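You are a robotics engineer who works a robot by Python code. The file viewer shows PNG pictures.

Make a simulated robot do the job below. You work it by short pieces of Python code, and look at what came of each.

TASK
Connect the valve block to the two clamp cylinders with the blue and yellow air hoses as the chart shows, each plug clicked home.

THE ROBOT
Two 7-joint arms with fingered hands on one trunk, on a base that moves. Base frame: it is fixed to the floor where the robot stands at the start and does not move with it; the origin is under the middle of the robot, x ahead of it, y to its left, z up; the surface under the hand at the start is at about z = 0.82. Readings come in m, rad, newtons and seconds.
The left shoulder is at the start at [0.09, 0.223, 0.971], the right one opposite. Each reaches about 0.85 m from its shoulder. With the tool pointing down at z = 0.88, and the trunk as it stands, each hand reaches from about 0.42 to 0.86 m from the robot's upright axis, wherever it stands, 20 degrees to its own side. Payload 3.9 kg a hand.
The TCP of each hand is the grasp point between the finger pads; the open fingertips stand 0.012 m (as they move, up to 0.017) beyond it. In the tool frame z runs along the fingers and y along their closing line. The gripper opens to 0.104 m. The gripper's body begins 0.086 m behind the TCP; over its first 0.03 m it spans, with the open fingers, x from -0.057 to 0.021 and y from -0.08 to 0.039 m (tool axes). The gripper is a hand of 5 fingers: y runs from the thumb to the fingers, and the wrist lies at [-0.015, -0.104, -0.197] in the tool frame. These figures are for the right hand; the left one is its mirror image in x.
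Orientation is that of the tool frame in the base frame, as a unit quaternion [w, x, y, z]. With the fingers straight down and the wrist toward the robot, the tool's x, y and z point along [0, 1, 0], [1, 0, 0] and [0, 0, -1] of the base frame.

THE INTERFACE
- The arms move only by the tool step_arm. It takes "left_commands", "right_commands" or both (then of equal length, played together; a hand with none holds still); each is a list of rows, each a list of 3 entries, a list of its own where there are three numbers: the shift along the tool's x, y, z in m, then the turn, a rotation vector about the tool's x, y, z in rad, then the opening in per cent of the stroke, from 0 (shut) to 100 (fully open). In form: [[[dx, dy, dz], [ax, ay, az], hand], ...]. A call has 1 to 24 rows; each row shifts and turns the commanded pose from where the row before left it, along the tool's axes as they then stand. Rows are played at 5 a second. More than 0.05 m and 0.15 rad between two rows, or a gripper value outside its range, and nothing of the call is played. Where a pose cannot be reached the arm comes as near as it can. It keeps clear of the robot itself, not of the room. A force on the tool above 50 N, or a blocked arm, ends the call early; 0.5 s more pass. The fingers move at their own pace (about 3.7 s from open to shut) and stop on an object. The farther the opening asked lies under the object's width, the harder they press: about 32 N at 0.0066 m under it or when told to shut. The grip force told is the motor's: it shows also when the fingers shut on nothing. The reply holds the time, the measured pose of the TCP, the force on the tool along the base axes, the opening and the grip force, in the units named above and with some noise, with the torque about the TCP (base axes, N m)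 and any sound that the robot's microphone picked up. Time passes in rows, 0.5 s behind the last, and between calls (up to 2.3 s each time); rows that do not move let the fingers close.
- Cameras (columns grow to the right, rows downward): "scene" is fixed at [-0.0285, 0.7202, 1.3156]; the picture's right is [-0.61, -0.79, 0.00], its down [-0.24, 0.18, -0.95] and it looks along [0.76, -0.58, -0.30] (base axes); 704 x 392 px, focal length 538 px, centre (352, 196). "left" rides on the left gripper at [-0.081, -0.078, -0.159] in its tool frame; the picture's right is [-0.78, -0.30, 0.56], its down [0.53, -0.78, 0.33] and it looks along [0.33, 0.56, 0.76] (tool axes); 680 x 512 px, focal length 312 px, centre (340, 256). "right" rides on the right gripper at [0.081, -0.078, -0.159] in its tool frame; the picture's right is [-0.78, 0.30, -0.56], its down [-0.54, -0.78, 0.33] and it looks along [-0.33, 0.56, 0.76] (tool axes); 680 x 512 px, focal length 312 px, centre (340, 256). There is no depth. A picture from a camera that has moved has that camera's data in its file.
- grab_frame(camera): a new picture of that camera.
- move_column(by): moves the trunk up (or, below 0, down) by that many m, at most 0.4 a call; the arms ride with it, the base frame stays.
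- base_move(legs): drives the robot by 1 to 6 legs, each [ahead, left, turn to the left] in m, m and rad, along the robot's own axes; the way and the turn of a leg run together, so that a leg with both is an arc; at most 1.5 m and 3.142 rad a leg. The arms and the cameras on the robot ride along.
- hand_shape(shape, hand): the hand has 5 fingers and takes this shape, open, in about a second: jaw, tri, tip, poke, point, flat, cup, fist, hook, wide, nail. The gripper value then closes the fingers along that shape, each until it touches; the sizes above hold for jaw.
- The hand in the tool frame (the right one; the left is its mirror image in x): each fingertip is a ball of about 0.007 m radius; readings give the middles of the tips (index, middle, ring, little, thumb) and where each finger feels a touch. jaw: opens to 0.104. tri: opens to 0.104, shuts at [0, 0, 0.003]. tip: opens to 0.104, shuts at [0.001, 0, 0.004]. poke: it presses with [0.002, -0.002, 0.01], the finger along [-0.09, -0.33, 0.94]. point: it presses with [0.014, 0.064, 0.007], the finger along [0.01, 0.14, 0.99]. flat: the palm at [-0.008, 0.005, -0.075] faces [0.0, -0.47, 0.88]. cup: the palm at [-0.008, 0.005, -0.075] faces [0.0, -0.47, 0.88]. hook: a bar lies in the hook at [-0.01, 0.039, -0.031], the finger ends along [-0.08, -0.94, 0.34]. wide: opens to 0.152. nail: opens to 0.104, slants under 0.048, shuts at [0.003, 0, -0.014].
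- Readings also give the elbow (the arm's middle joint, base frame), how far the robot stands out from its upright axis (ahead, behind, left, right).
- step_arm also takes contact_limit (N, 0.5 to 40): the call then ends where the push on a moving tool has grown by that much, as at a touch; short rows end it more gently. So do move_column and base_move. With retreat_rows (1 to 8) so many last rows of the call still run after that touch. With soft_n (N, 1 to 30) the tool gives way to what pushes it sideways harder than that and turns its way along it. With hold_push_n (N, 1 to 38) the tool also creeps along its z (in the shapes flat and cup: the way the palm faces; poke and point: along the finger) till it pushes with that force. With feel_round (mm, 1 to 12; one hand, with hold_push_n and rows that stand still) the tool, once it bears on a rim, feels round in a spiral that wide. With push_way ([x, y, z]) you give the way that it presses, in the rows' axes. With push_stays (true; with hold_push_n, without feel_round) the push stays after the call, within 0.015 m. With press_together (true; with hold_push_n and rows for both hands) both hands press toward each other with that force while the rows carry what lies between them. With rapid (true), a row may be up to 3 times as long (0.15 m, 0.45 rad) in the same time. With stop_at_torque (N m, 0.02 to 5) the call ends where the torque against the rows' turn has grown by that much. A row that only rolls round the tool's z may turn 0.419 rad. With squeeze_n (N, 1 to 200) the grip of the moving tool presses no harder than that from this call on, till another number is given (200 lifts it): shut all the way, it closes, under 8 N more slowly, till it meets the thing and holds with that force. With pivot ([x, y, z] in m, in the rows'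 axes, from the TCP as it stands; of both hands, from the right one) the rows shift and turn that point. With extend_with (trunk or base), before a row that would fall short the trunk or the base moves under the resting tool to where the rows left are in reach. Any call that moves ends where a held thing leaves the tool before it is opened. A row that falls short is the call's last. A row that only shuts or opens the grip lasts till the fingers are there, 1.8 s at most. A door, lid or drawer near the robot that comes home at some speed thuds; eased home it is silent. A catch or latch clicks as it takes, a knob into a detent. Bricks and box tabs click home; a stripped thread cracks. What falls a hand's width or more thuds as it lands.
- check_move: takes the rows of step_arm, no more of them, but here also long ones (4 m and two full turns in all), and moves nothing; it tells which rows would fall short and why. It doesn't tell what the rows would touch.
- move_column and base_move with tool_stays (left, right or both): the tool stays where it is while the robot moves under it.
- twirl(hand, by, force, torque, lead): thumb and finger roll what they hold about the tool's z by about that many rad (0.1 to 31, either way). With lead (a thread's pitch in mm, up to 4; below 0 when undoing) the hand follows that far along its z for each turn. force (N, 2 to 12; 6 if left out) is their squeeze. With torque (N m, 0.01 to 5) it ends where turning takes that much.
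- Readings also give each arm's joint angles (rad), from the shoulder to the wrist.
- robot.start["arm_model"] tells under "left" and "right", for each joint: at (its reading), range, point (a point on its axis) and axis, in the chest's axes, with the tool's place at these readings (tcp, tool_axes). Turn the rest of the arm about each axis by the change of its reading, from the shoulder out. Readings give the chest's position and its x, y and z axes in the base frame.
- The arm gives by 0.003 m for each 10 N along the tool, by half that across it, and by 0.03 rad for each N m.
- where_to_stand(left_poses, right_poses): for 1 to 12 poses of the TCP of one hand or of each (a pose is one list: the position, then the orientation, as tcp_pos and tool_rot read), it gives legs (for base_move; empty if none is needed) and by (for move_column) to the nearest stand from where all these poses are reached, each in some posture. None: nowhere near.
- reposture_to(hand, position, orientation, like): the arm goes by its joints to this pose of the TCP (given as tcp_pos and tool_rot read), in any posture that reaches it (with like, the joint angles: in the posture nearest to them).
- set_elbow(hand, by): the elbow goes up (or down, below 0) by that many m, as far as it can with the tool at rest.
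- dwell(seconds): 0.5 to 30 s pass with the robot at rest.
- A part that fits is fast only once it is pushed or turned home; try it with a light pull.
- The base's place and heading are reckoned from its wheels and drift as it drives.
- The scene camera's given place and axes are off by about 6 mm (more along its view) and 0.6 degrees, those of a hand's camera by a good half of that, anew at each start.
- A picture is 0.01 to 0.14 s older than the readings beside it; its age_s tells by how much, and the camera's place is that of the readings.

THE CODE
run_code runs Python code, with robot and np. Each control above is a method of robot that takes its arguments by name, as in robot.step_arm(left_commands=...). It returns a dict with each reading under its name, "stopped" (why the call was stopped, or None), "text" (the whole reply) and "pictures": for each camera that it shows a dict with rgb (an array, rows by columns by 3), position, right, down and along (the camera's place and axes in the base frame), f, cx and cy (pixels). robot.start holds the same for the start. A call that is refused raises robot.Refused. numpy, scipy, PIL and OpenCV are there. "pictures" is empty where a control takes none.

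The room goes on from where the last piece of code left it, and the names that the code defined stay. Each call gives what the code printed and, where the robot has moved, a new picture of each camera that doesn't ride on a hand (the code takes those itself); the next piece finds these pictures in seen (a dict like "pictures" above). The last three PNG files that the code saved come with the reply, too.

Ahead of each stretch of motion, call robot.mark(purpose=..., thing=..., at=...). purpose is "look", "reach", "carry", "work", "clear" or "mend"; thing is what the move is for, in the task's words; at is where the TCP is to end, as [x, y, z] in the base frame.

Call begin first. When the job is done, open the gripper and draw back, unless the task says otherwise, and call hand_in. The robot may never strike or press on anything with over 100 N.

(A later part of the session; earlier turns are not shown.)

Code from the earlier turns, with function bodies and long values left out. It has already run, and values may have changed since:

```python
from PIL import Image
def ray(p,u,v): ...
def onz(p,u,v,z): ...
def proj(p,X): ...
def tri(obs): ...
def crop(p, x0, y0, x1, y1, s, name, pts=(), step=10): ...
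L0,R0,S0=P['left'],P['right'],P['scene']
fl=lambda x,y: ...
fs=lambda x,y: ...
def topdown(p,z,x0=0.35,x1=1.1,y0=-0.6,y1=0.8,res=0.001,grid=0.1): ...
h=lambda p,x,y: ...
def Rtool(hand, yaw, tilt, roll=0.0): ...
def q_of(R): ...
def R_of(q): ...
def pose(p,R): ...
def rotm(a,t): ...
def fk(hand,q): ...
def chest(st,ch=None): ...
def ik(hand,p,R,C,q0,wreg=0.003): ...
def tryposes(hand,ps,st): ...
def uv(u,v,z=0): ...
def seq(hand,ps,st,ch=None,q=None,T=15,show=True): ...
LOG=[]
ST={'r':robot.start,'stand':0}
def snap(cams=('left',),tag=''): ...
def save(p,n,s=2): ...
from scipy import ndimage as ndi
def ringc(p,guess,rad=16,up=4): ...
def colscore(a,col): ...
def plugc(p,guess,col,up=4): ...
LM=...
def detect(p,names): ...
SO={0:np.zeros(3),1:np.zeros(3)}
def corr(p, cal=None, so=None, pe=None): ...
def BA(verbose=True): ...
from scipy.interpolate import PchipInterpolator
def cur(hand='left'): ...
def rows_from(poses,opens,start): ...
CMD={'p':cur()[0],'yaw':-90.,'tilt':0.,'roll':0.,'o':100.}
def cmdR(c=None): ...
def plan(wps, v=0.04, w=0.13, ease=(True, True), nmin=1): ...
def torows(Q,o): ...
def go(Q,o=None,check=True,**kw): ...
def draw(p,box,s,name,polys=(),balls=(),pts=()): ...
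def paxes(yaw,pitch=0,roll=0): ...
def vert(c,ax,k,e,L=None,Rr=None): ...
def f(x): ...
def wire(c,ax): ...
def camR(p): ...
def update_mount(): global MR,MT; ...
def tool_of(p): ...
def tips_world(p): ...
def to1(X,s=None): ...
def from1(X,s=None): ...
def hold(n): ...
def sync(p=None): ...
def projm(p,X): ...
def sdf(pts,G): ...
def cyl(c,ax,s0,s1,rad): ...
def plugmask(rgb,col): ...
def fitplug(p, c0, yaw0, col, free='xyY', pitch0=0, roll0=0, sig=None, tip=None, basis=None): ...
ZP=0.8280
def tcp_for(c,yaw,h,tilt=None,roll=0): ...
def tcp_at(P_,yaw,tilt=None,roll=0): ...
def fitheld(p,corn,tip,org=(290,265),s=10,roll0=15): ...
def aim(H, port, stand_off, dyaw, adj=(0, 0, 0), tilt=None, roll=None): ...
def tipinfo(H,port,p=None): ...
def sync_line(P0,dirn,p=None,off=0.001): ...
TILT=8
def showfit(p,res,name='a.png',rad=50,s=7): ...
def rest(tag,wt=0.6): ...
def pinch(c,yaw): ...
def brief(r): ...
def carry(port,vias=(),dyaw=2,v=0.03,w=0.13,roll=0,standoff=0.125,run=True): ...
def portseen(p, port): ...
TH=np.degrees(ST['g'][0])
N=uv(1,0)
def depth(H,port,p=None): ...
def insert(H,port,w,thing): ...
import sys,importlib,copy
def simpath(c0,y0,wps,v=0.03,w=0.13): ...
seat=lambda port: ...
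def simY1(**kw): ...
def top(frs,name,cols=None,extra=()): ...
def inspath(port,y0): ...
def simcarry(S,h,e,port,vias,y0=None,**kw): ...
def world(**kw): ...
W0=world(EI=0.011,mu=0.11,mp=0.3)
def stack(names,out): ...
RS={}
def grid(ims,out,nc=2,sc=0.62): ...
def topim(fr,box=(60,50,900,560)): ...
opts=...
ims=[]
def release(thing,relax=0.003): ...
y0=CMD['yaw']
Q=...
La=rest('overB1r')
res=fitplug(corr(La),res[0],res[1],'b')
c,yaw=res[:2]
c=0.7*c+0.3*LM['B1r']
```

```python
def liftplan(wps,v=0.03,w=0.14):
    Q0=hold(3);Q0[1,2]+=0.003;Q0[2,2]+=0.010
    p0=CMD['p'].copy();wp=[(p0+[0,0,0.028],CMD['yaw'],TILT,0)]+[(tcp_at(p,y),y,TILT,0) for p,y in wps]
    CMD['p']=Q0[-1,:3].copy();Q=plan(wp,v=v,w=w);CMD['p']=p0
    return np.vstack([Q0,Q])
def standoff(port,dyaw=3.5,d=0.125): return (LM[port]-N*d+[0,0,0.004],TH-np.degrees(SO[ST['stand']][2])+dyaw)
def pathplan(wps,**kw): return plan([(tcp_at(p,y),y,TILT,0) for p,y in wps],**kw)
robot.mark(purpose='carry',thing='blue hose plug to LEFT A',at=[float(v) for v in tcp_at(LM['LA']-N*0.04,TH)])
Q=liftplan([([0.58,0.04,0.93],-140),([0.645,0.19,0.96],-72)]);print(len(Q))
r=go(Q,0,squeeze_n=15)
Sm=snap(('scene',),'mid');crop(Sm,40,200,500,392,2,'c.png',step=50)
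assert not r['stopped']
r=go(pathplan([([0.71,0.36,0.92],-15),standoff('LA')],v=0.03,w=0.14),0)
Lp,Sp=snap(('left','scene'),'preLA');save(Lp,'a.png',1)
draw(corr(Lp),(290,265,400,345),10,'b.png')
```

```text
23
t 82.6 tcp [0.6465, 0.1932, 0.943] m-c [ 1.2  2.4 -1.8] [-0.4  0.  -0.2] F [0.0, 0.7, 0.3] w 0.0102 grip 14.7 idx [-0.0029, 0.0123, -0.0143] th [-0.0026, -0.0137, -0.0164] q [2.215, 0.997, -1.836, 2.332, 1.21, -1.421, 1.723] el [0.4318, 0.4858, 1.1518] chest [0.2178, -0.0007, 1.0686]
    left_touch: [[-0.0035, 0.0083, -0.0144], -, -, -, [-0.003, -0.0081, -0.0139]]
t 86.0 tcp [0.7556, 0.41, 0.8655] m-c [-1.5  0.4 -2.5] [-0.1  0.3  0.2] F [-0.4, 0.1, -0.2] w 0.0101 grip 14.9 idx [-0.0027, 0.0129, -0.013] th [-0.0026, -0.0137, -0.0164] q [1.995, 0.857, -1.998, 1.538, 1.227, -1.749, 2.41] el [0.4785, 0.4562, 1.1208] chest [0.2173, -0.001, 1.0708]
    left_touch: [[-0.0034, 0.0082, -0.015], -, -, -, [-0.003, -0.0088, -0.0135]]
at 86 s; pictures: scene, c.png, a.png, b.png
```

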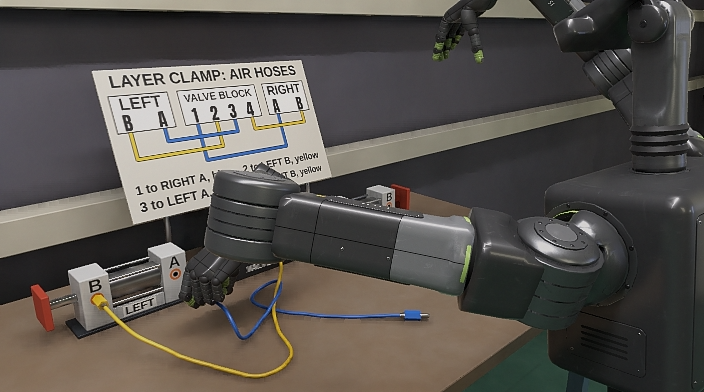

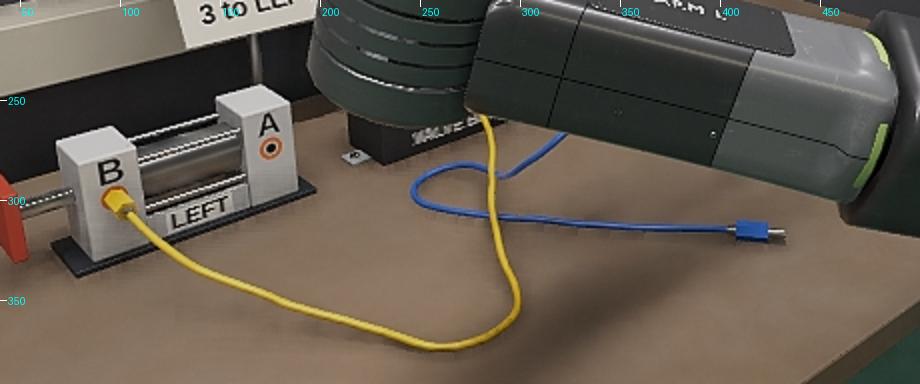

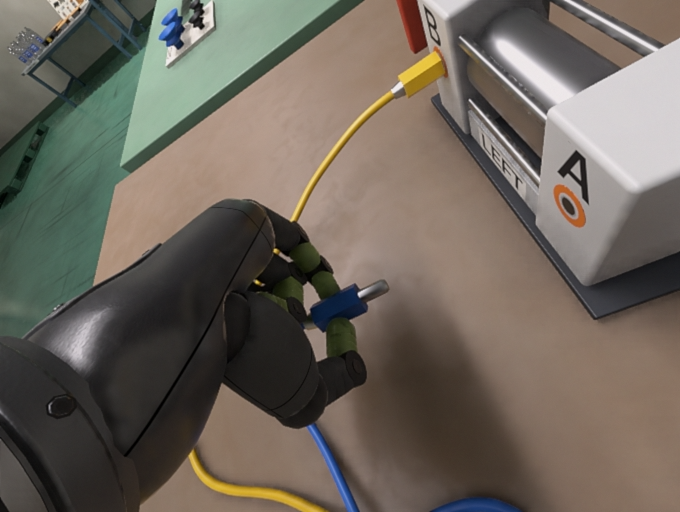

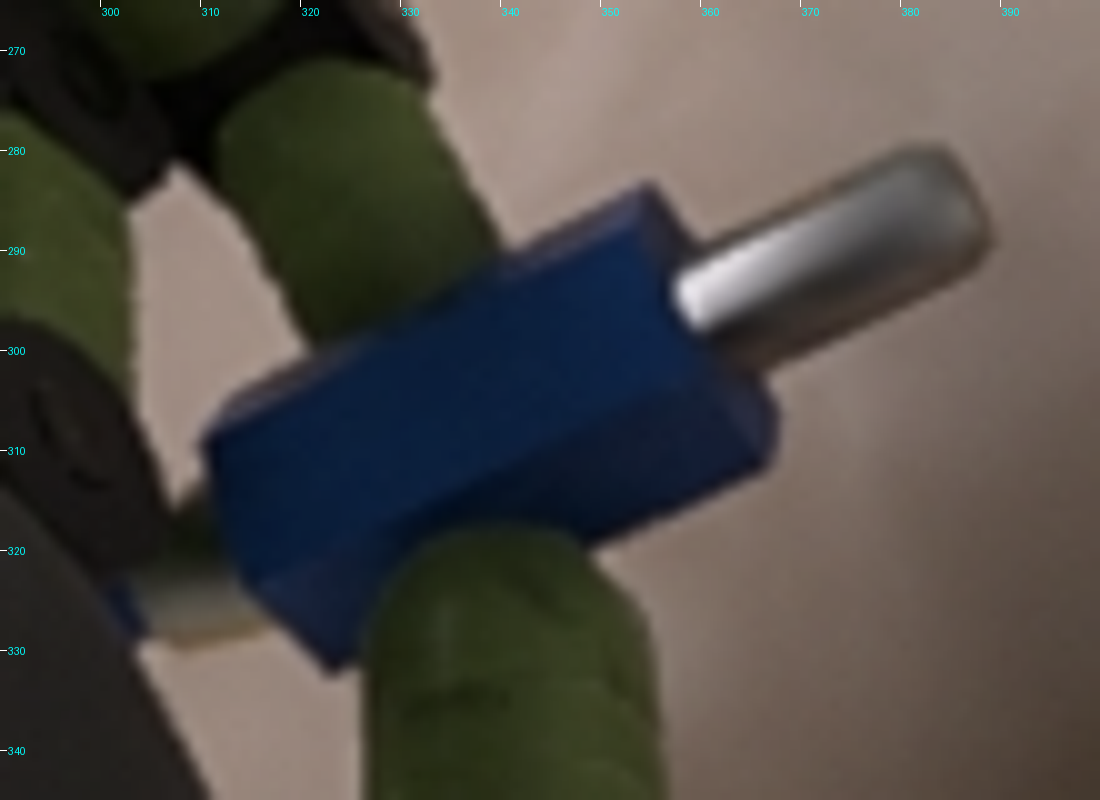

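```python
Lp=rest('preLA');update_mount();detect(corr(Lp),['LA']);BA(False)
TH=np.degrees(ST['g'][0]);N=uv(1,0);V=uv(0,1)
H=fitheld(Lp,[(0,1,650,180),(1,1,630,228),(2,1,675,377),(3,1,768,473),(4,1,782,410),(0,-1,236,392),(1,-1,199,442),(2,-1,243,585),(3,-1,332,678)],(958,187))
portseen(Lp,'LA')
d=LM['LA']-H['tip'];print('tip->port u,v,z',d@N,d@V,d[2],LM['LA'])
```

```text
cam-cmd mm [-0.   0.1 -2.5]
47 left {'LA': [0.8, 0.5]}
left [ 0.9  0.1  5.   6.1 -3.  -0.8] [0.8 0.8 1.1 2.2 2.2 2.5]
right [-1.4  0.6  5.1 -3.5 -4.7  1.7] [2.  1.8 1.5 3.1 3.  2.8]
scene [  6.7  -1.9 -12.6   2.3   6.2   1. ] [3.9 3.5 2.3 3.3 3.7 2.5]
stands {1: array([0., 0., 0.]), 0: array([ 0.8, -0.2,  1.3])} yaw 5.62 [0.9181 0.8792 0.8283] [3.5 0.9 1.2 0.8]
rms 0.22 {}
pose err max [0.0005 0.0006 0.0005 0.0009 0.0016 0.0009]
centre(tool mm), dyaw, pitch, roll [ -6.2   0.  -13.1  -2.2   1.3   9.1] sd [0.5 0.5 1.  0.6 1.2 1.2] tip tool [-35.8  -1.1  -9.8] res 2.7
seen-fit mm [ 0.1 -0.1 -0. ]
tip->port u,v,z 0.09184444459910278 -0.0017781932854274163 -0.0007597930337692738 [0.8824239  0.42130809 0.8791721 ]
at 86 s; pictures: none, as the robot has not moved
```

```python
w=aim(H,'LA',0.006,-2.2,adj=(0,-0.0003,-0.0003),tilt=7.3)
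ok=insert(H,'LA',w,'blue hose plug into LEFT A');print(ok)
Si=snap(('scene',),'LAdone');Sc=corr(Si)
m,_=plugmask(Si['rgb'],'b');mm=ndi.binary_opening(m>0.6,np.ones((6,6)));lab,n=ndi.label(mm);cs=ndi.center_of_mass(mm,lab,range(1,n+1));print(cs)
cc=[x for x in cs if x[0]>280 and x[1]>350][0]
res=fitplug(Sc,onz(Sc,cc[1],cc[0],ZP),-125,'b');print(res)
showfit(Si,res,rad=35,s=8)
```

```text
t 87.8 tcp [0.8424, 0.4176, 0.8638] m-c [-0.1  0.9 -2. ] [-0.3  0.   0.3] F [-0.6, 0.4, 0.4] w 0.0097 grip 15.3 idx [-0.0027, 0.0129, -0.013] th [-0.003, -0.0146, -0.0151] q [1.911, 0.625, -1.988, 1.051, 1.251, -1.625, 2.162] el [0.5297, 0.3969, 1.11] chest [0.2178, -0.0011, 1.0704]
    left_touch: [[-0.0027, 0.0079, -0.0149], -, -, -, [-0.0031, -0.0092, -0.0143]]
TIP rel. port (in, left, up) mm [-5.9  0.7 -1.2] force [-0.6  0.5  0.4]
t 89.7 tcp [0.8482, 0.4191, 0.8625] m-c [-6.7  1.1 -3.3] [-0.3  0.   0.4] F [-2.9, 0.1, 1.2] w 0.0098 grip 14.9 idx [-0.0027, 0.0129, -0.013] th [-0.0019, -0.0147, -0.0151] q [1.897, 0.604, -1.981, 1.0, 1.25, -1.618, 2.142] el [0.5333, 0.394, 1.1074] chest [0.2171, -0.0011, 1.0704]
    left_touch: [[-0.0022, 0.0077, -0.015], -, -, -, [-0.0018, -0.0093, -0.0141]]
    stopped in row 6 (left hand): the force on the tool changed by as much as was asked; the commanded pose now lies on the row's line, as far along as the tool got
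TIP rel. port (in, left, up) mm [-0.1  1.7 -2.6] force [-2.9  0.4  1.2]
STOPPED AT THE FACE
False
[(np.float64(352.6421052631579), np.float64(410.67894736842106))]
(array([0.48065773, 0.19532358, 0.828     ]), np.float64(-166.35751458040576), np.float64(0.0), np.float64(0.0), 0.08592770636942959, np.float64(0.07001720891772129))
at 90 s; pictures: scene, a.png
```

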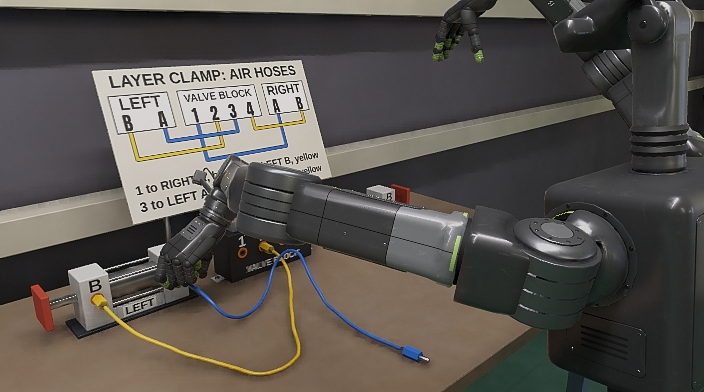

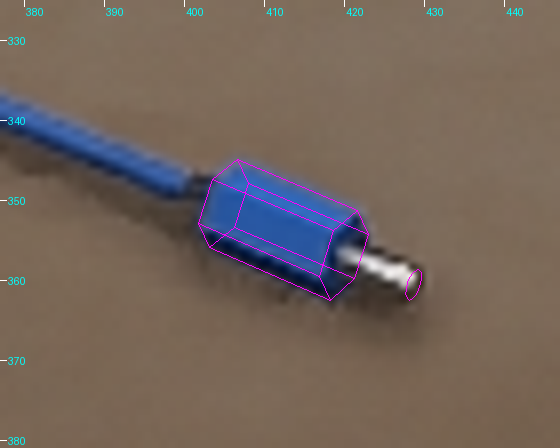

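```python
def tiperr(H,port,p):
    t,R=cur();t2,R2=tool_of(p);d=to1((t+t2)/2+(R+R2)/2@H['tip_tool'])-LM[port];return np.array([d@N,d@V,d[2]])
GOAL=np.array([-0.0006,-0.0004])
def push(H,port,thing,p):
    Rs=rotm([0,0,1],-SO[ST['stand']][2]);Ns=Rs@N;Vs=Rs@V;ori=(CMD['yaw'],CMD['tilt'],CMD['roll'])
    e=tiperr(H,port,p);print('tip err',(e*1e3).round(1))
    P0=CMD['p']-Ns*e[0]+Vs*(GOAL[0]-e[1])+np.array([0,0,GOAL[1]-e[2]]);ST['P0']=P0   # tip at the face
    robot.mark(purpose='work',thing=thing,at=[float(v) for v in P0+Ns*0.015])
    ds=[-0.0035,-0.0015,0.0005,0.0025,0.0045,0.0065] if e[0]<-0.003 else [-0.002,-0.0015,0.0005,0.0025,0.0045,0.0065]
    r=go(np.array([np.r_[P0+Ns*d,ori] for d in ds]),0,contact_limit=6)
    p=snap(('left',),'ins'+port);tipinfo(H,port,p)
    if r['stopped']:
        sync_line(P0,Ns,p,0.0)
        if depth(H,port,p)<0.004: print('STOPPED AT THE FACE');return False
    elif np.array(r['left_force'])@Ns<-6: print('RESISTS');return False
    r=go(plan([(P0+Ns*0.0235,)+ori],v=0.002,ease=(False,False)),0,contact_limit=24,squeeze_n=22)
    p=snap(('left',),'home'+port);tipinfo(H,port,p)
    if r['stopped']: sync_line(P0,Ns,p,0.0)
    if 'snap' not in r['text'] and 'click' not in r['text']: print('NO SNAP');return False
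    r=go(plan([(P0+Ns*0.012,)+ori],v=0.004,ease=(False,False)),0)
    p=snap(('left',),'pull'+port);tipinfo(H,port,p)
    return True
Li=snap(('left',),'faceLA')
ok=push(H,'LA','blue hose plug into LEFT A',Li);print(ok)
Si=snap(('scene',),'LAdone');Sc=corr(Si)
crop(Si,140,210,500,392,3,'a.png',step=50)
```

```text
tip err [-0.1  1.7 -2.6]
t 91.3 tcp [0.8479, 0.4159, 0.8654] m-c [-7.2  0.3 -2.7] [ 0.1  0.4 -0.1] F [-4.7, 1.2, 0.0] w 0.0097 grip 15.5 idx [-0.0027, 0.0129, -0.013] th [-0.0019, -0.0147, -0.0151] q [1.897, 0.595, -1.977, 0.997, 1.246, -1.627, 2.131] el [0.5375, 0.3909, 1.1052] chest [0.2171, -0.0011, 1.0704]
    left_touch: [[-0.0035, 0.0075, -0.0148], -, -, -, [-0.0025, -0.0094, -0.0147]]
    stopped in row 6 (left hand): the force on the tool changed by as much as was asked; the commanded pose now lies on the row's line, as far along as the tool got
TIP rel. port (in, left, up) mm [ 0.4 -1.8 -0.2] force [-4.6  1.7  0. ]
STOPPED AT THE FACE
False
at 91 s; pictures: scene, a.png
```

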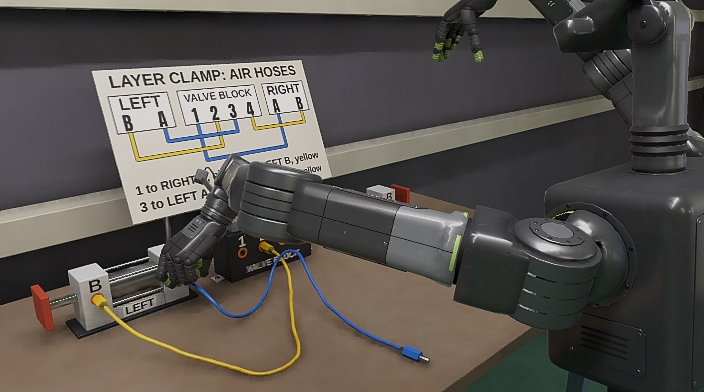

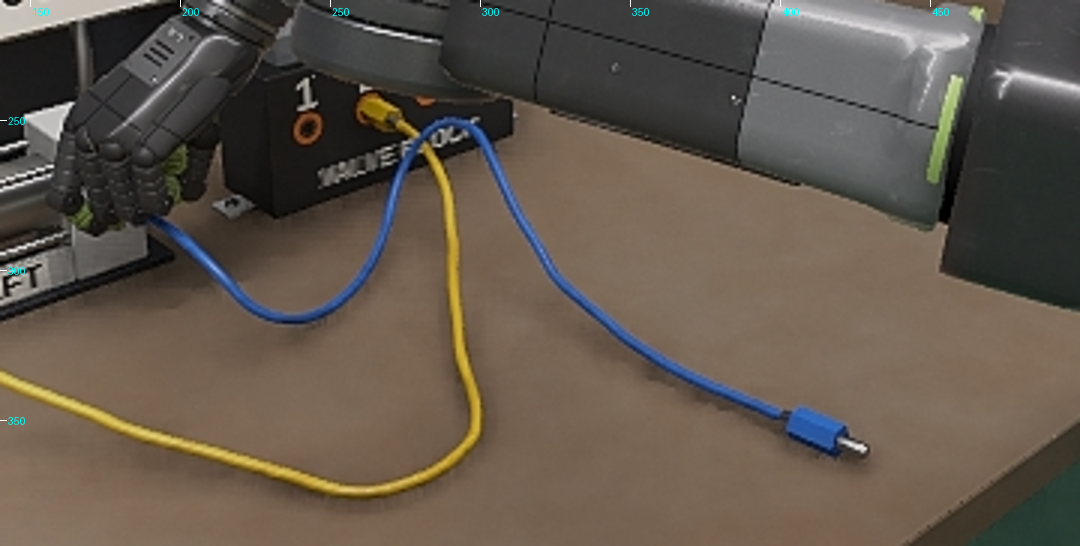

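```python
GOAL=np.array([0.0001,-0.0004])
Li=snap(('left',),'faceLA')
draw(corr(Li),(290,265,400,345),6,'b.png')
ok=push(H,'LA','blue hose plug into LEFT A',Li);print(ok)
```

```text
tip err [ 0.4 -1.8 -0.2]
t 93.0 tcp [0.8551, 0.4182, 0.865] m-c [ 0.3  0.7 -2.9] [ 0.1  0.4 -0.1] F [-4.0, -1.0, 1.4] w 0.01 grip 15.2 idx [-0.0027, 0.0129, -0.013] th [-0.0042, -0.0142, -0.0158] q [1.887, 0.574, -1.97, 0.944, 1.244, -1.618, 2.103] el [0.5385, 0.3844, 1.1055] chest [0.2173, -0.0013, 1.0704]
    left_touch: [[-0.0024, 0.0077, -0.0146], -, -, -, [-0.0038, -0.0087, -0.0138]]
TIP rel. port (in, left, up) mm [ 6.9 -0.4 -0.2] force [-4.1 -0.6  1.4]
t 95.1 tcp [0.865, 0.4216, 0.8659] m-c [-6.7  2.4 -2. ] [0.1 0.6 0.5] F [-18.0, -0.6, -0.1] w 0.0093 grip 21.9 idx [-0.0031, 0.0111, -0.0141] th [0.0003, -0.0126, -0.0144] q [1.857, 0.515, -1.96, 0.812, 1.246, -1.599, 2.044] el [0.5472, 0.3667, 1.0973] chest [0.2151, -0.0001, 1.0705]
    left_touch: [[-0.0027, 0.008, -0.0146], -, -, -, [-0.0006, -0.0086, -0.0148]]
    heard: snap
TIP rel. port (in, left, up) mm [17.4  1.7  0.3] force [-18.    1.2  -0.1]
t 96.1 tcp [0.864, 0.4208, 0.8643] m-c [ 3.7  2.8 -3.6] [-0.1  0.4 -0.1] F [3.5, 3.1, -1.6] w 0.009 grip 21.8 idx [-0.0031, 0.0111, -0.0141] th [-0.0017, -0.0141, -0.0146] q [1.873, 0.553, -1.955, 0.892, 1.236, -1.609, 2.075] el [0.5427, 0.379, 1.1003] chest [0.2188, 0.0007, 1.07]
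    left_touch: [[-0.0031, 0.0073, -0.0155], -, -, -, [-0.0027, -0.0089, -0.015]]
TIP rel. port (in, left, up) mm [15.6  1.1 -0.6] force [ 3.8  2.7 -1.6]
True
at 96 s; pictures: scene, b.png
```

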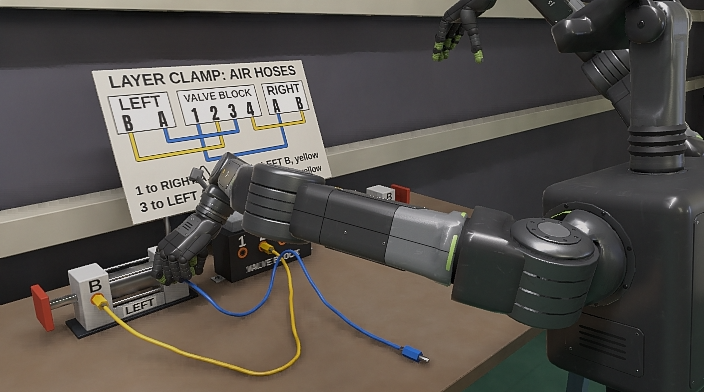

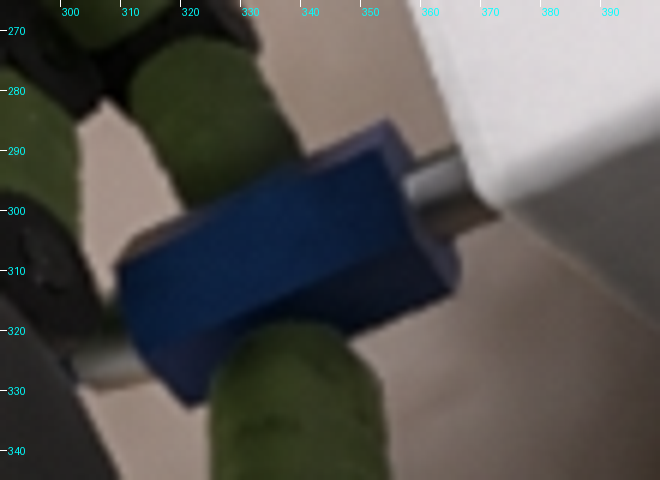

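```python
Q=hold(1);Q[:,:3]-=N*0.003
r=go(Q,0);tipinfo(H,'LA',snap(('left',),'pullLA'))
pp=[p for p in LOG if p['tag']=='overB1r' and p['cam']=='left'][0]
fl_=[[np.array([x,y,0]) for y in np.linspace(-0.2,-1.2,21)] for x in(0,0.2,0.4)]+[[np.array([x,y,0]) for x in np.linspace(0,0.4,9)] for y in(-0.4,-0.6,-0.8,-1.0,-1.2)]
draw(corr(pp),(0,0,680,512),2,'a.png',polys=fl_)
Sc=corr(S0)
for px in [(594.5,291),(602.5,288),(594,311),(600.5,314)]:
    o,d=ray(Sc,*px);print([ (lambda X:np.round([X@N,X@V,X[2]],3).tolist())(o+d*(u_-o@N)/(d@N)) for u_ in(0.43,0.45,0.47,0.5)])
print('corner',[(lambda X:np.round([X@N,X@V],3))(onz(corr(R0),*px,0.82)) for px in[(350,493),(0,421)]])
```

```text
t 96.5 tcp [0.8623, 0.4186, 0.8653] m-c [ 5.   0.8 -2.6] [-0.2  0.3 -0.2] F [9.6, 2.8, 0.1] w 0.0089 grip 21.5 idx [-0.0031, 0.0111, -0.0141] th [-0.0035, -0.0143, -0.0156] q [1.878, 0.562, -1.955, 0.911, 1.232, -1.613, 2.084] el [0.5422, 0.3815, 1.1027] chest [0.2207, 0.0014, 1.0719]
    left_touch: [[-0.0031, 0.0069, -0.0149], -, -, -, [-0.0035, -0.0088, -0.0141]]
TIP rel. port (in, left, up) mm [14.6 -0.6  0.3] force [9.8 1.8 0.1]
[[0.43, -0.379, 0.775], [0.45, -0.434, 0.748], [0.47, -0.489, 0.721], [0.5, -0.571, 0.68]]
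[[0.43, -0.423, 0.767], [0.45, -0.48, 0.739], [0.47, -0.537, 0.712], [0.5, -0.623, 0.67]]
[[0.43, -0.394, 0.721], [0.45, -0.449, 0.691], [0.47, -0.505, 0.661], [0.5, -0.588, 0.616]]
[[0.43, -0.435, 0.697], [0.45, -0.493, 0.666], [0.47, -0.551, 0.635], [0.5, -0.637, 0.588]]
corner [array([ 0.417, -0.537]), array([ 0.418, -0.068])]
at 97 s; pictures: scene, a.png
```

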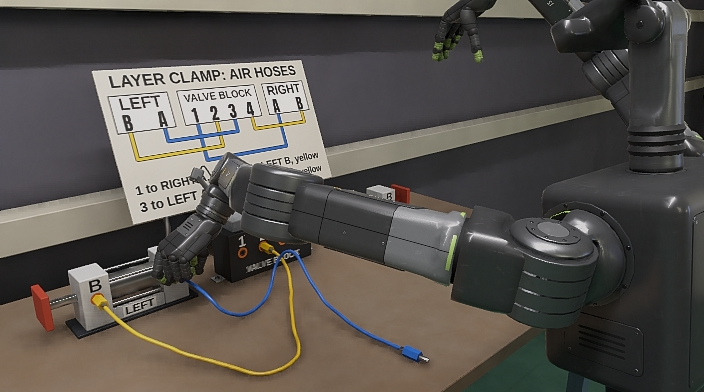

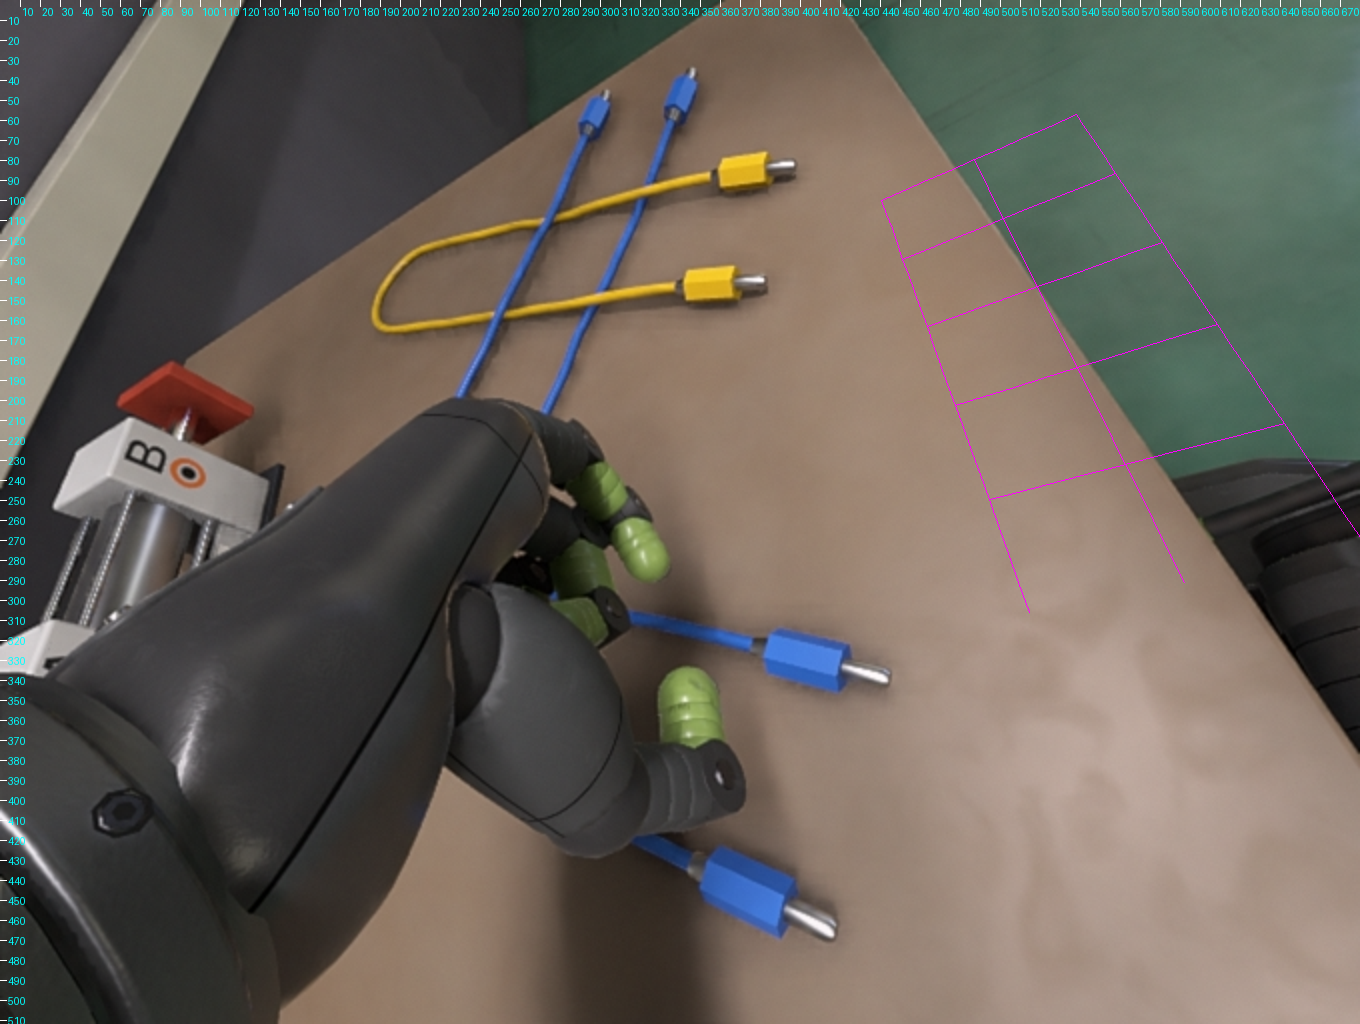

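```python
def replay(**kw):
    Y=simY1(**kw);a_=Y.pose(0,-1)
    S=world(**kw);c0,y0=S.pose(1,0);y0-=360
    p1=simpath(c0,y0,[(c0+[0,0,0.03],y0),([0.58,0.04,0.93],-143),([0.645,0.19,0.96],-75)],w=0.14)
    p2=simpath(p1[-1,:3],-75,[([0.71,0.36,0.92],-18),(LM['LA']-N*0.122,TH)],w=0.14);p2[:,3]+=p1[-1,3]
    fr=S.carry(1,0,np.vstack([p1,[p1[-1]]*4,p2,[p2[-1]]*4]));b_=S.pose(1,-1)
    p3=inspath('LA',TH);fr+=S.carry(1,0,p3,settle=1.0);c_=S.pose(1,-1)
    print(kw,[(x[0][:2].round(3).tolist(),round(x[1])) for x in(a_,b_,c_)],'zmax',S.X[1,:,2].max().round(3));return S
print('real',(0.677,0.389,-48),onz(corr(Sp),412,315,ZP).round(3),(0.48,0.195,-166))
RP={}
for EI,mu in ((0.011,0.11),(0.016,0.17),(0.024,0.26)):
    for GJ in (0.7,1.0,1.6):
        RP[(EI,GJ)]=replay(EI=EI,mu=mu,mp=0.25,GJ=GJ)
```

```text
real (0.677, 0.389, -48) [0.567 0.113 0.828] (0.48, 0.195, -166)
{'EI': 0.011, 'mu': 0.11, 'mp': 0.25, 'GJ': 0.7} [([0.688, 0.393], -55), ([0.581, 0.12], -126), ([0.577, 0.123], -127)] zmax 0.879
{'EI': 0.011, 'mu': 0.11, 'mp': 0.25, 'GJ': 1.0} [([0.688, 0.387], -55), ([0.541, 0.126], -174), ([0.513, 0.127], -176)] zmax 0.879
{'EI': 0.011, 'mu': 0.11, 'mp': 0.25, 'GJ': 1.6} [([0.687, 0.379], -54), ([0.593, 0.129], -116), ([0.543, 0.19], -147)] zmax 0.879
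{'EI': 0.016, 'mu': 0.17, 'mp': 0.25, 'GJ': 0.7} [([0.684, 0.388], -54), ([0.59, 0.109], -125), ([0.59, 0.109], -121)] zmax 0.879
{'EI': 0.016, 'mu': 0.17, 'mp': 0.25, 'GJ': 1.0} [([0.683, 0.383], -54), ([0.551, 0.112], -167), ([0.522, 0.111], -171)] zmax 0.879
{'EI': 0.016, 'mu': 0.17, 'mp': 0.25, 'GJ': 1.6} [([0.682, 0.375], -53), ([0.594, 0.127], -114), ([0.536, 0.174], -143)] zmax 0.879
{'EI': 0.024, 'mu': 0.26, 'mp': 0.25, 'GJ': 0.7} [([0.679, 0.381], -54), ([0.596, 0.101], -124), ([0.597, 0.101], -120)] zmax 0.879
{'EI': 0.024, 'mu': 0.26, 'mp': 0.25, 'GJ': 1.0} [([0.679, 0.376], -54), ([0.566, 0.097], -157), ([0.543, 0.103], -135)] zmax 0.879
{'EI': 0.024, 'mu': 0.26, 'mp': 0.25, 'GJ': 1.6} [([0.678, 0.371], -54), ([0.555, 0.14], -89), ([0.517, 0.184], -147)] zmax 0.879
at 97 s; pictures: none, as the robot has not moved
```

```python
W1=copy.deepcopy(RP[(0.016,1.0)]);fr=simcarry(W1,1,-1,'3',[([0.56,0.16,0.92],-110),([0.68,0.15,0.92],-30)]);print(W1.X[1,:,0].min())
BOX=(200,40,1150,560)
def runplan(W,steps,show=True):
    S=copy.deepcopy(W);ims=[]
    for h_,e,port,vias in steps:
        c0,y0=S.pose(h_,e);y0=(y0+270)%360-270
        tgt=LM[port]-N*0.125
        if callable(vias): vias=vias(c0,y0,tgt)
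        fr=simcarry(S,h_,e,port,vias);ims.append(topim(fr,BOX))
        print(' ',h_,e,port,'from',c0[:2].round(2),round(y0),'fmax %.1f'%S.fmax)
    return S,ims
std=lambda c0,y0,t:[(np.r_[(c0*0.7+t*0.3)[:2],0.93],y0*0.65),(np.r_[(c0*0.3+t*0.7)[:2]-[0.02,0],0.93],y0*0.25)]
Sa_,ia=runplan(W1,[(3,0,'1',std),(2,-1,'4',std),(2,0,'RB',std),(3,-1,'RA',std)])
Sb_,ib=runplan(W1,[(2,-1,'4',std),(2,0,'RB',std),(3,0,'1',std),(3,-1,'RA',std)])
grid([x for p in zip(ia,ib) for x in p],'a.png',sc=0.6)
```

```text
0.717817725258405
  3 0 1 from [ 0.64 -0.41] -116 fmax 3.9
  2 -1 4 from [ 0.54 -0.24] -199 fmax 3.9
  2 0 RB from [0.62 0.04] -128 fmax 7.2
  3 -1 RA from [ 0.71 -0.15] -66 fmax 4.8
  2 -1 4 from [ 0.54 -0.26] -200 fmax 4.7
  2 0 RB from [ 0.56 -0.16] -145 fmax 5.5
  3 0 1 from [ 0.67 -0.37] -116 fmax 7.5
  3 -1 RA from [ 0.66 -0.12] -109 fmax 4.0
at 97 s; pictures: a.png
```

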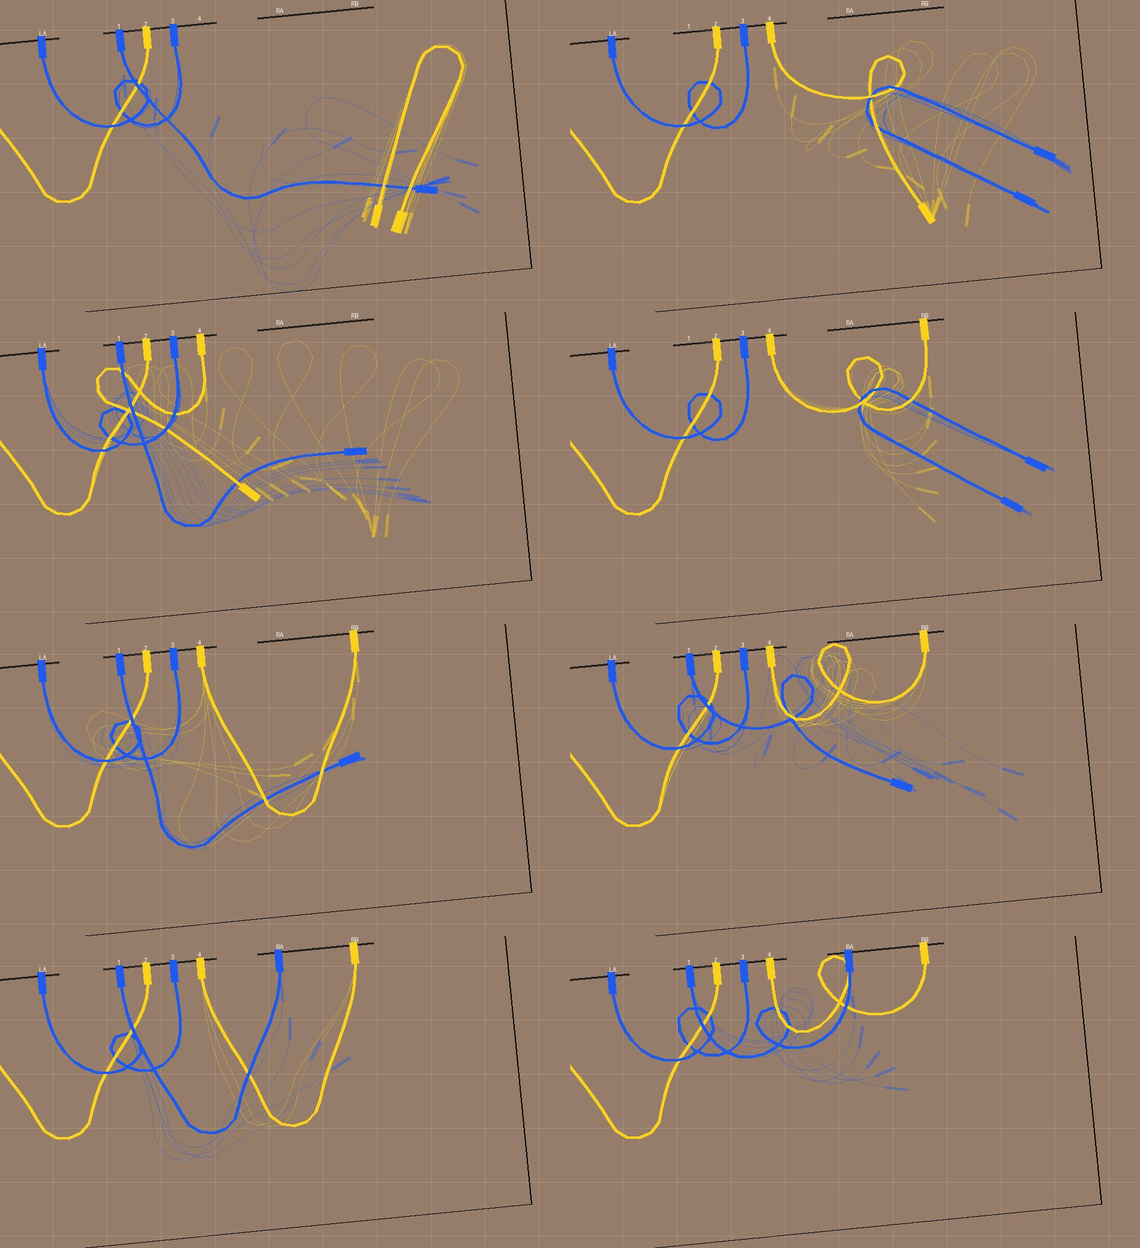

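```python
def sub(S,hs):
    T_=copy.deepcopy(S)
    for k in('X','Q','l','V','W','k0'): setattr(T_,k,getattr(S,k)[hs].copy())
    T_.rs=S.rs[:30*len(hs)];T_.fix={(hs.index(h_),e):v for (h_,e),v in S.fix.items() if h_ in hs};T_.pairs();return T_
def dragto(S,h_,e,c,yaw,n=6):
    c0,y0=S.pose(h_,e);dy=(yaw-y0+180)%360-180
    S.carry(h_,e,np.array([np.r_[c0+(np.array(c)-c0)*t,dy*t] for t in np.linspace(0,1,n+1)[1:]]));S.fix.pop((h_,e));S.run(0.3)
CS={}
for k in [(0.011,1.0),(0.016,1.0),(0.024,1.0),(0.016,1.6)]:
    S=sub(RP[k],[0,1]);dragto(S,1,-1,res[0],res[1]);CS[k]=S;print(k,S.pose(1,-1))
draw(corr(Si),(140,210,500,392),3,'a.png',polys=[S.X[1] for S in CS.values()])
grid([topim([S.X],(60,50,700,560)) for S in CS.values()],'b.png',nc=4,sc=0.45)
Rr=snap(('right',),'B1half');crop(Rr,0,40,200,300,2,'c.png',step=50)
```

```text
(0.011, 1.0) (array([0.47521273, 0.20683395, 0.828     ]), np.float64(167.8774191392354))
(0.016, 1.0) (array([0.47803777, 0.20650819, 0.828     ]), np.float64(166.47490761018585))
(0.024, 1.0) (array([0.48197573, 0.19460897, 0.828     ]), np.float64(-159.80548860905873))
(0.016, 1.6) (array([0.48839059, 0.19983317, 0.828     ]), np.float64(-154.98307084040968))
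at 97 s; pictures: a.png, b.png, c.png
```

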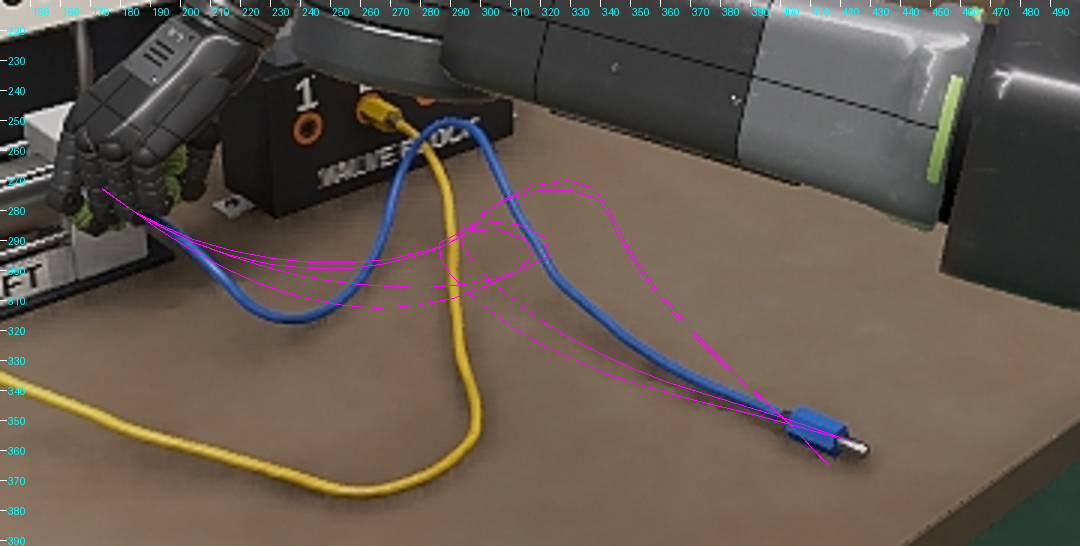

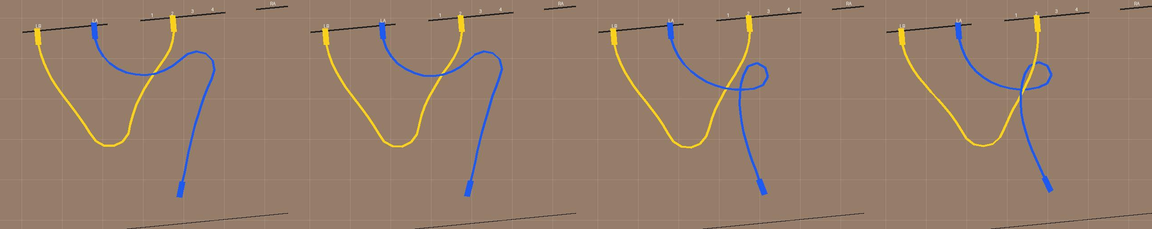

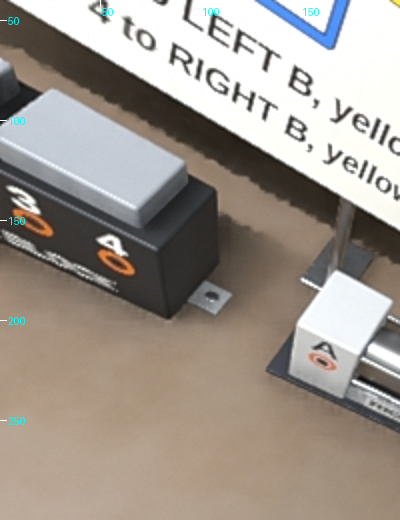

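```python
c,yaw=res[0],res[1];y0=CMD['yaw']
wp=[(CMD['p']-N*0.012+[0,0,0.024],y0-1,7,0),(CMD['p']-N*0.06+[0,0,0.11],y0-25,8,0),(tcp_at([0.68,0.33,1.03],-80),-80,8,0),(tcp_for(c,-150,0.09)-paxes(-150)[0]*0.02,-150,TILT,0)]
Q=plan(wp,v=0.04,w=0.149);print(len(Q))
Q2=np.vstack([Q[1::2],Q[-1],np.r_[tcp_for(c,yaw,0.03),yaw,8,0],np.r_[tcp_for(c,yaw,0.007),yaw,8,0]]+[np.r_[tcp_at(p_,y_),y_,8,0] for p_,y_ in[([0.48,0.195,0.86],yaw),([0.5,0.15,0.92],-150),([0.56,0.05,0.94],-110),([0.62,0.0,0.94],-70),([0.7,0.05,0.92],-20),standoff('3')]])
print(robot.check_move(left_commands=torows(Q2,28))['text'])
CH1=(np.array([0.0170,0,1.070]),np.array(ST['r']['chest axes']).T)
def ikpath(Q,st,q=None,every=1):
    q=np.array(ST['r']['left_joint angles']) if q is None else q;C=chest(st,CH1)
    for i,x in enumerate(Q):
        q,e,el,w_=ik('left',x[:3],Rtool('left',*x[3:]),C,q)
        if i%every==0 or i==len(Q)-1: print(x[:4].round(2),'err %.3f'%e,q.round(2),el.round(2))
    return q
q=ikpath(Q2,(0.2013,0,0),every=2)
```

```text
22
left hand would fall short: row 17 (row 17: joint 4 at its end (1 is at the shoulder); short by 0.094 m and 0.559 rad; another posture of the arm reaches the last pose; with extend_with the robot looks for a place from which the rows are in reach)
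left fingertips at the last pose, as now bent (base frame): [[0.78, 0.177, 0.881], [0.765, 0.161, 0.924], [0.749, 0.157, 0.928], [0.736, 0.153, 0.931], [0.784, 0.152, 0.882]]
[0.84 0.42 0.91 4.8 ] err 0.000 [ 1.98  0.65 -1.95  1.09  1.23 -1.68  2.08] [0.52 0.41 1.13]
[  0.78   0.41   0.99 -27.15] err 0.000 [ 2.22  0.98 -1.9   1.61  1.18 -1.59  1.7 ] [0.43 0.48 1.15]
[  0.72   0.36   1.01 -59.8 ] err 0.000 [ 2.31  1.21 -1.82  1.9   1.3  -1.44  1.25] [0.37 0.52 1.13]
[  0.65   0.31   1.01 -92.45] err 0.000 [ 2.33  1.37 -1.76  2.08  1.56 -1.29  0.75] [0.33 0.54 1.11]
[   0.57    0.26    0.96 -125.1 ] err 0.000 [ 2.27  1.51 -1.78  2.29  1.81 -1.14  0.24] [0.29 0.55 1.08]
[   0.5     0.21    0.9  -150.  ] err 0.000 [ 2.14  1.52 -1.89  2.45  1.88 -0.99 -0.13] [0.29 0.55 1.07]
[   0.48    0.2     0.84 -166.36] err 0.000 [ 1.98  1.44 -2.    2.41  1.88 -0.89 -0.48] [0.32 0.55 1.07]
[   0.48    0.19    0.84 -166.36] err 0.000 [ 2.01  1.45 -1.98  2.43  1.9  -0.91 -0.46] [0.31 0.55 1.07]
[ 5.6e-01  5.0e-02  9.2e-01 -1.1e+02] err 0.000 [ 2.1   0.73 -1.71  2.46  1.19 -1.21  1.56] [0.5  0.43 1.16]
[  0.7    0.05   0.9  -20.  ] err 0.000 [ 2.04  0.17 -1.84  1.68  1.47 -1.86  2.7 ] [0.57 0.26 1.16]
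[0.78 0.17 0.87 9.12] err 0.000 [ 1.93  0.26 -1.93  1.3   1.47 -1.88  2.73] [0.57 0.29 1.12]
at 97 s; pictures: scene
```

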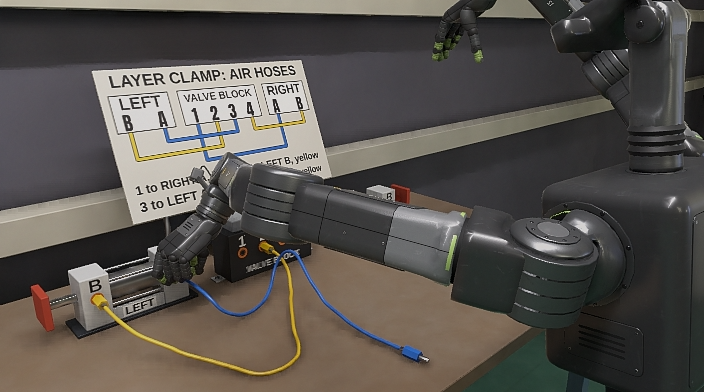

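```python
r=release('blue hose plug in LEFT A',0.0045)
robot.mark(purpose='reach',thing='other plug of the blue hose',at=[float(v) for v in tcp_for(c,yaw,0.007)])
y0=CMD['yaw']
wp=[(CMD['p']-N*0.012+[0,0,0.024],y0-1,7,0),(CMD['p']-N*0.06+[0,-0.005,0.11],y0-28,8,0),(tcp_at([0.68,0.33,1.03],-85),-85,8,0)]
r=go(plan(wp,v=0.04,w=0.149),28)
La,Sa=snap(('left','scene'),'overArch');save(La,'a.png',1)
```

```text
t 98.2 tcp [0.8612, 0.4184, 0.866] m-c [-0.6  0.2 -1.9] [-0.1  0.4 -0.1] F [0.5, 0.0, 1.3] w 0.0302 grip 0.0 idx [-0.0017, 0.0219, -0.0141] th [-0.0025, -0.0225, -0.0143] q [1.871, 0.548, -1.953, 0.887, 1.234, -1.613, 2.075] el [0.5427, 0.3787, 1.1013] chest [0.2191, -0.0009, 1.0708]
    left_touch: [-, [0.0066, 0.004, -0.0251], -, -, -]
t 101.4 tcp [0.6824, 0.3306, 1.013] m-c [ 2.  -0.1 -1.8] [-0.1  0.3  0.1] F [0.2, -0.2, -0.7] w 0.0302 grip 0.0 idx [-0.0017, 0.0219, -0.0141] th [-0.0025, -0.0225, -0.0143] q [2.302, 1.319, -1.754, 1.997, 1.492, -1.316, 0.838] el [0.3429, 0.5331, 1.1177] chest [0.2163, 0.0007, 1.0706]
at 101 s; pictures: scene, a.png
```

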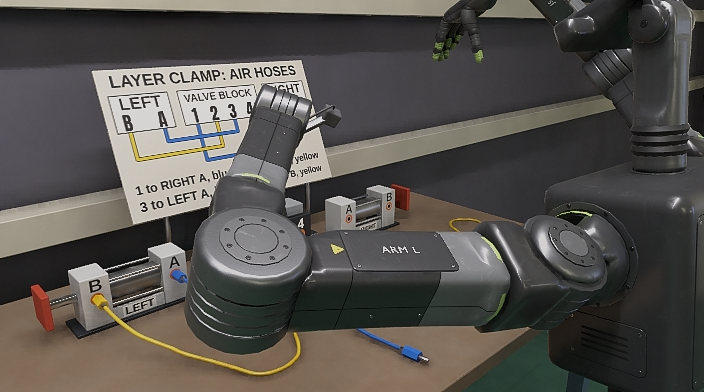

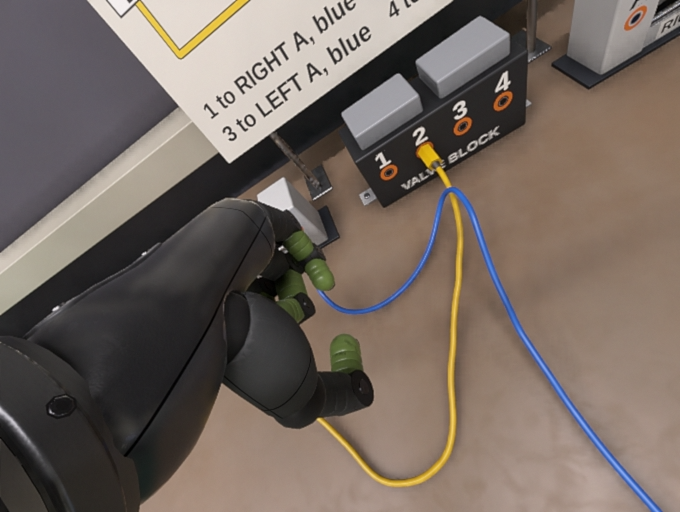

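```python
Lc,Sc=corr(La),corr(Si)
print(tri([(Lc,453,189),(Sc,290,250)]))
lp_=np.array([(320,292),(335,307),(355,312),(380,307),(405,289),(425,262),(436,225),(442,200),(448,190),(456,189),(465,199),(475,220),(490,265),(515,325),(550,378),(590,432),(630,480),(660,512)],float)
sp_=np.array([(192,283),(207,294),(221,309),(236,317),(252,312),(264,295),(272,272),(280,256),(290,250),(300,255),(310,275),(325,301),(345,320),(370,337),(400,349)],float)
def dense(P_,n):
    s=np.r_[0,np.cumsum(np.linalg.norm(np.diff(P_,axis=0),axis=1))];return PchipInterpolator(s,P_)(np.linspace(0,s[-1],n))
SD=dense(sp_,200);LD=dense(lp_,200)
def match(S,T_=2.0):
    for it in range(int(T_/0.01)):
        X=S.X[1];dX=np.zeros_like(X)
        for cam,D,rng in((Sc,SD,range(3,29)),(Lc,LD,range(6,26))):
            px=projm(cam,X)
            for i in rng:
                j=np.argmin(np.linalg.norm(D-px[i],axis=1));o,d=ray(cam,*D[j]);dX[i]+=o+d*((X[i]-o)@d)-X[i]
        if it<80: dX*=0.1;dX[15]=3*(APEX-X[15]);dX[18]+=[0,-0.01,0.01];dX[12]+=[0,0.01,-0.01]
        for _ in range(10): S.V[1]+=0.6*dX-0.02*S.V[1];S.step()
    S.run(1.0)
APEX=tri([(Lc,453,189),(Sc,290,250)])[0]
MS={}
for k in [(0.011,1.0),(0.016,1.0)]:
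    S=copy.deepcopy(CS[k]);match(S);MS[k]=S;print(S.pose(1,-1),S.X[1,15])
draw(Sc,(140,210,500,392),2,'a.png',polys=[S.X[1] for S in MS.values()]);draw(Lc,(280,130,680,512),1,'b.png',polys=[S.X[1] for S in MS.values()])
```

```text
(array([0.80845072, 0.22199829, 0.90207621]), [array([4.9, 1.2]), array([-2.4, -0.8])])
(array([0.4834939 , 0.20118607, 0.828     ]), np.float64(-160.12757711764874)) [0.77473258 0.1850351  0.82380594]
(array([0.48411339, 0.19914365, 0.828     ]), np.float64(-160.53832547740916)) [0.77752457 0.18451278 0.82525548]
at 101 s; pictures: a.png, b.png
```

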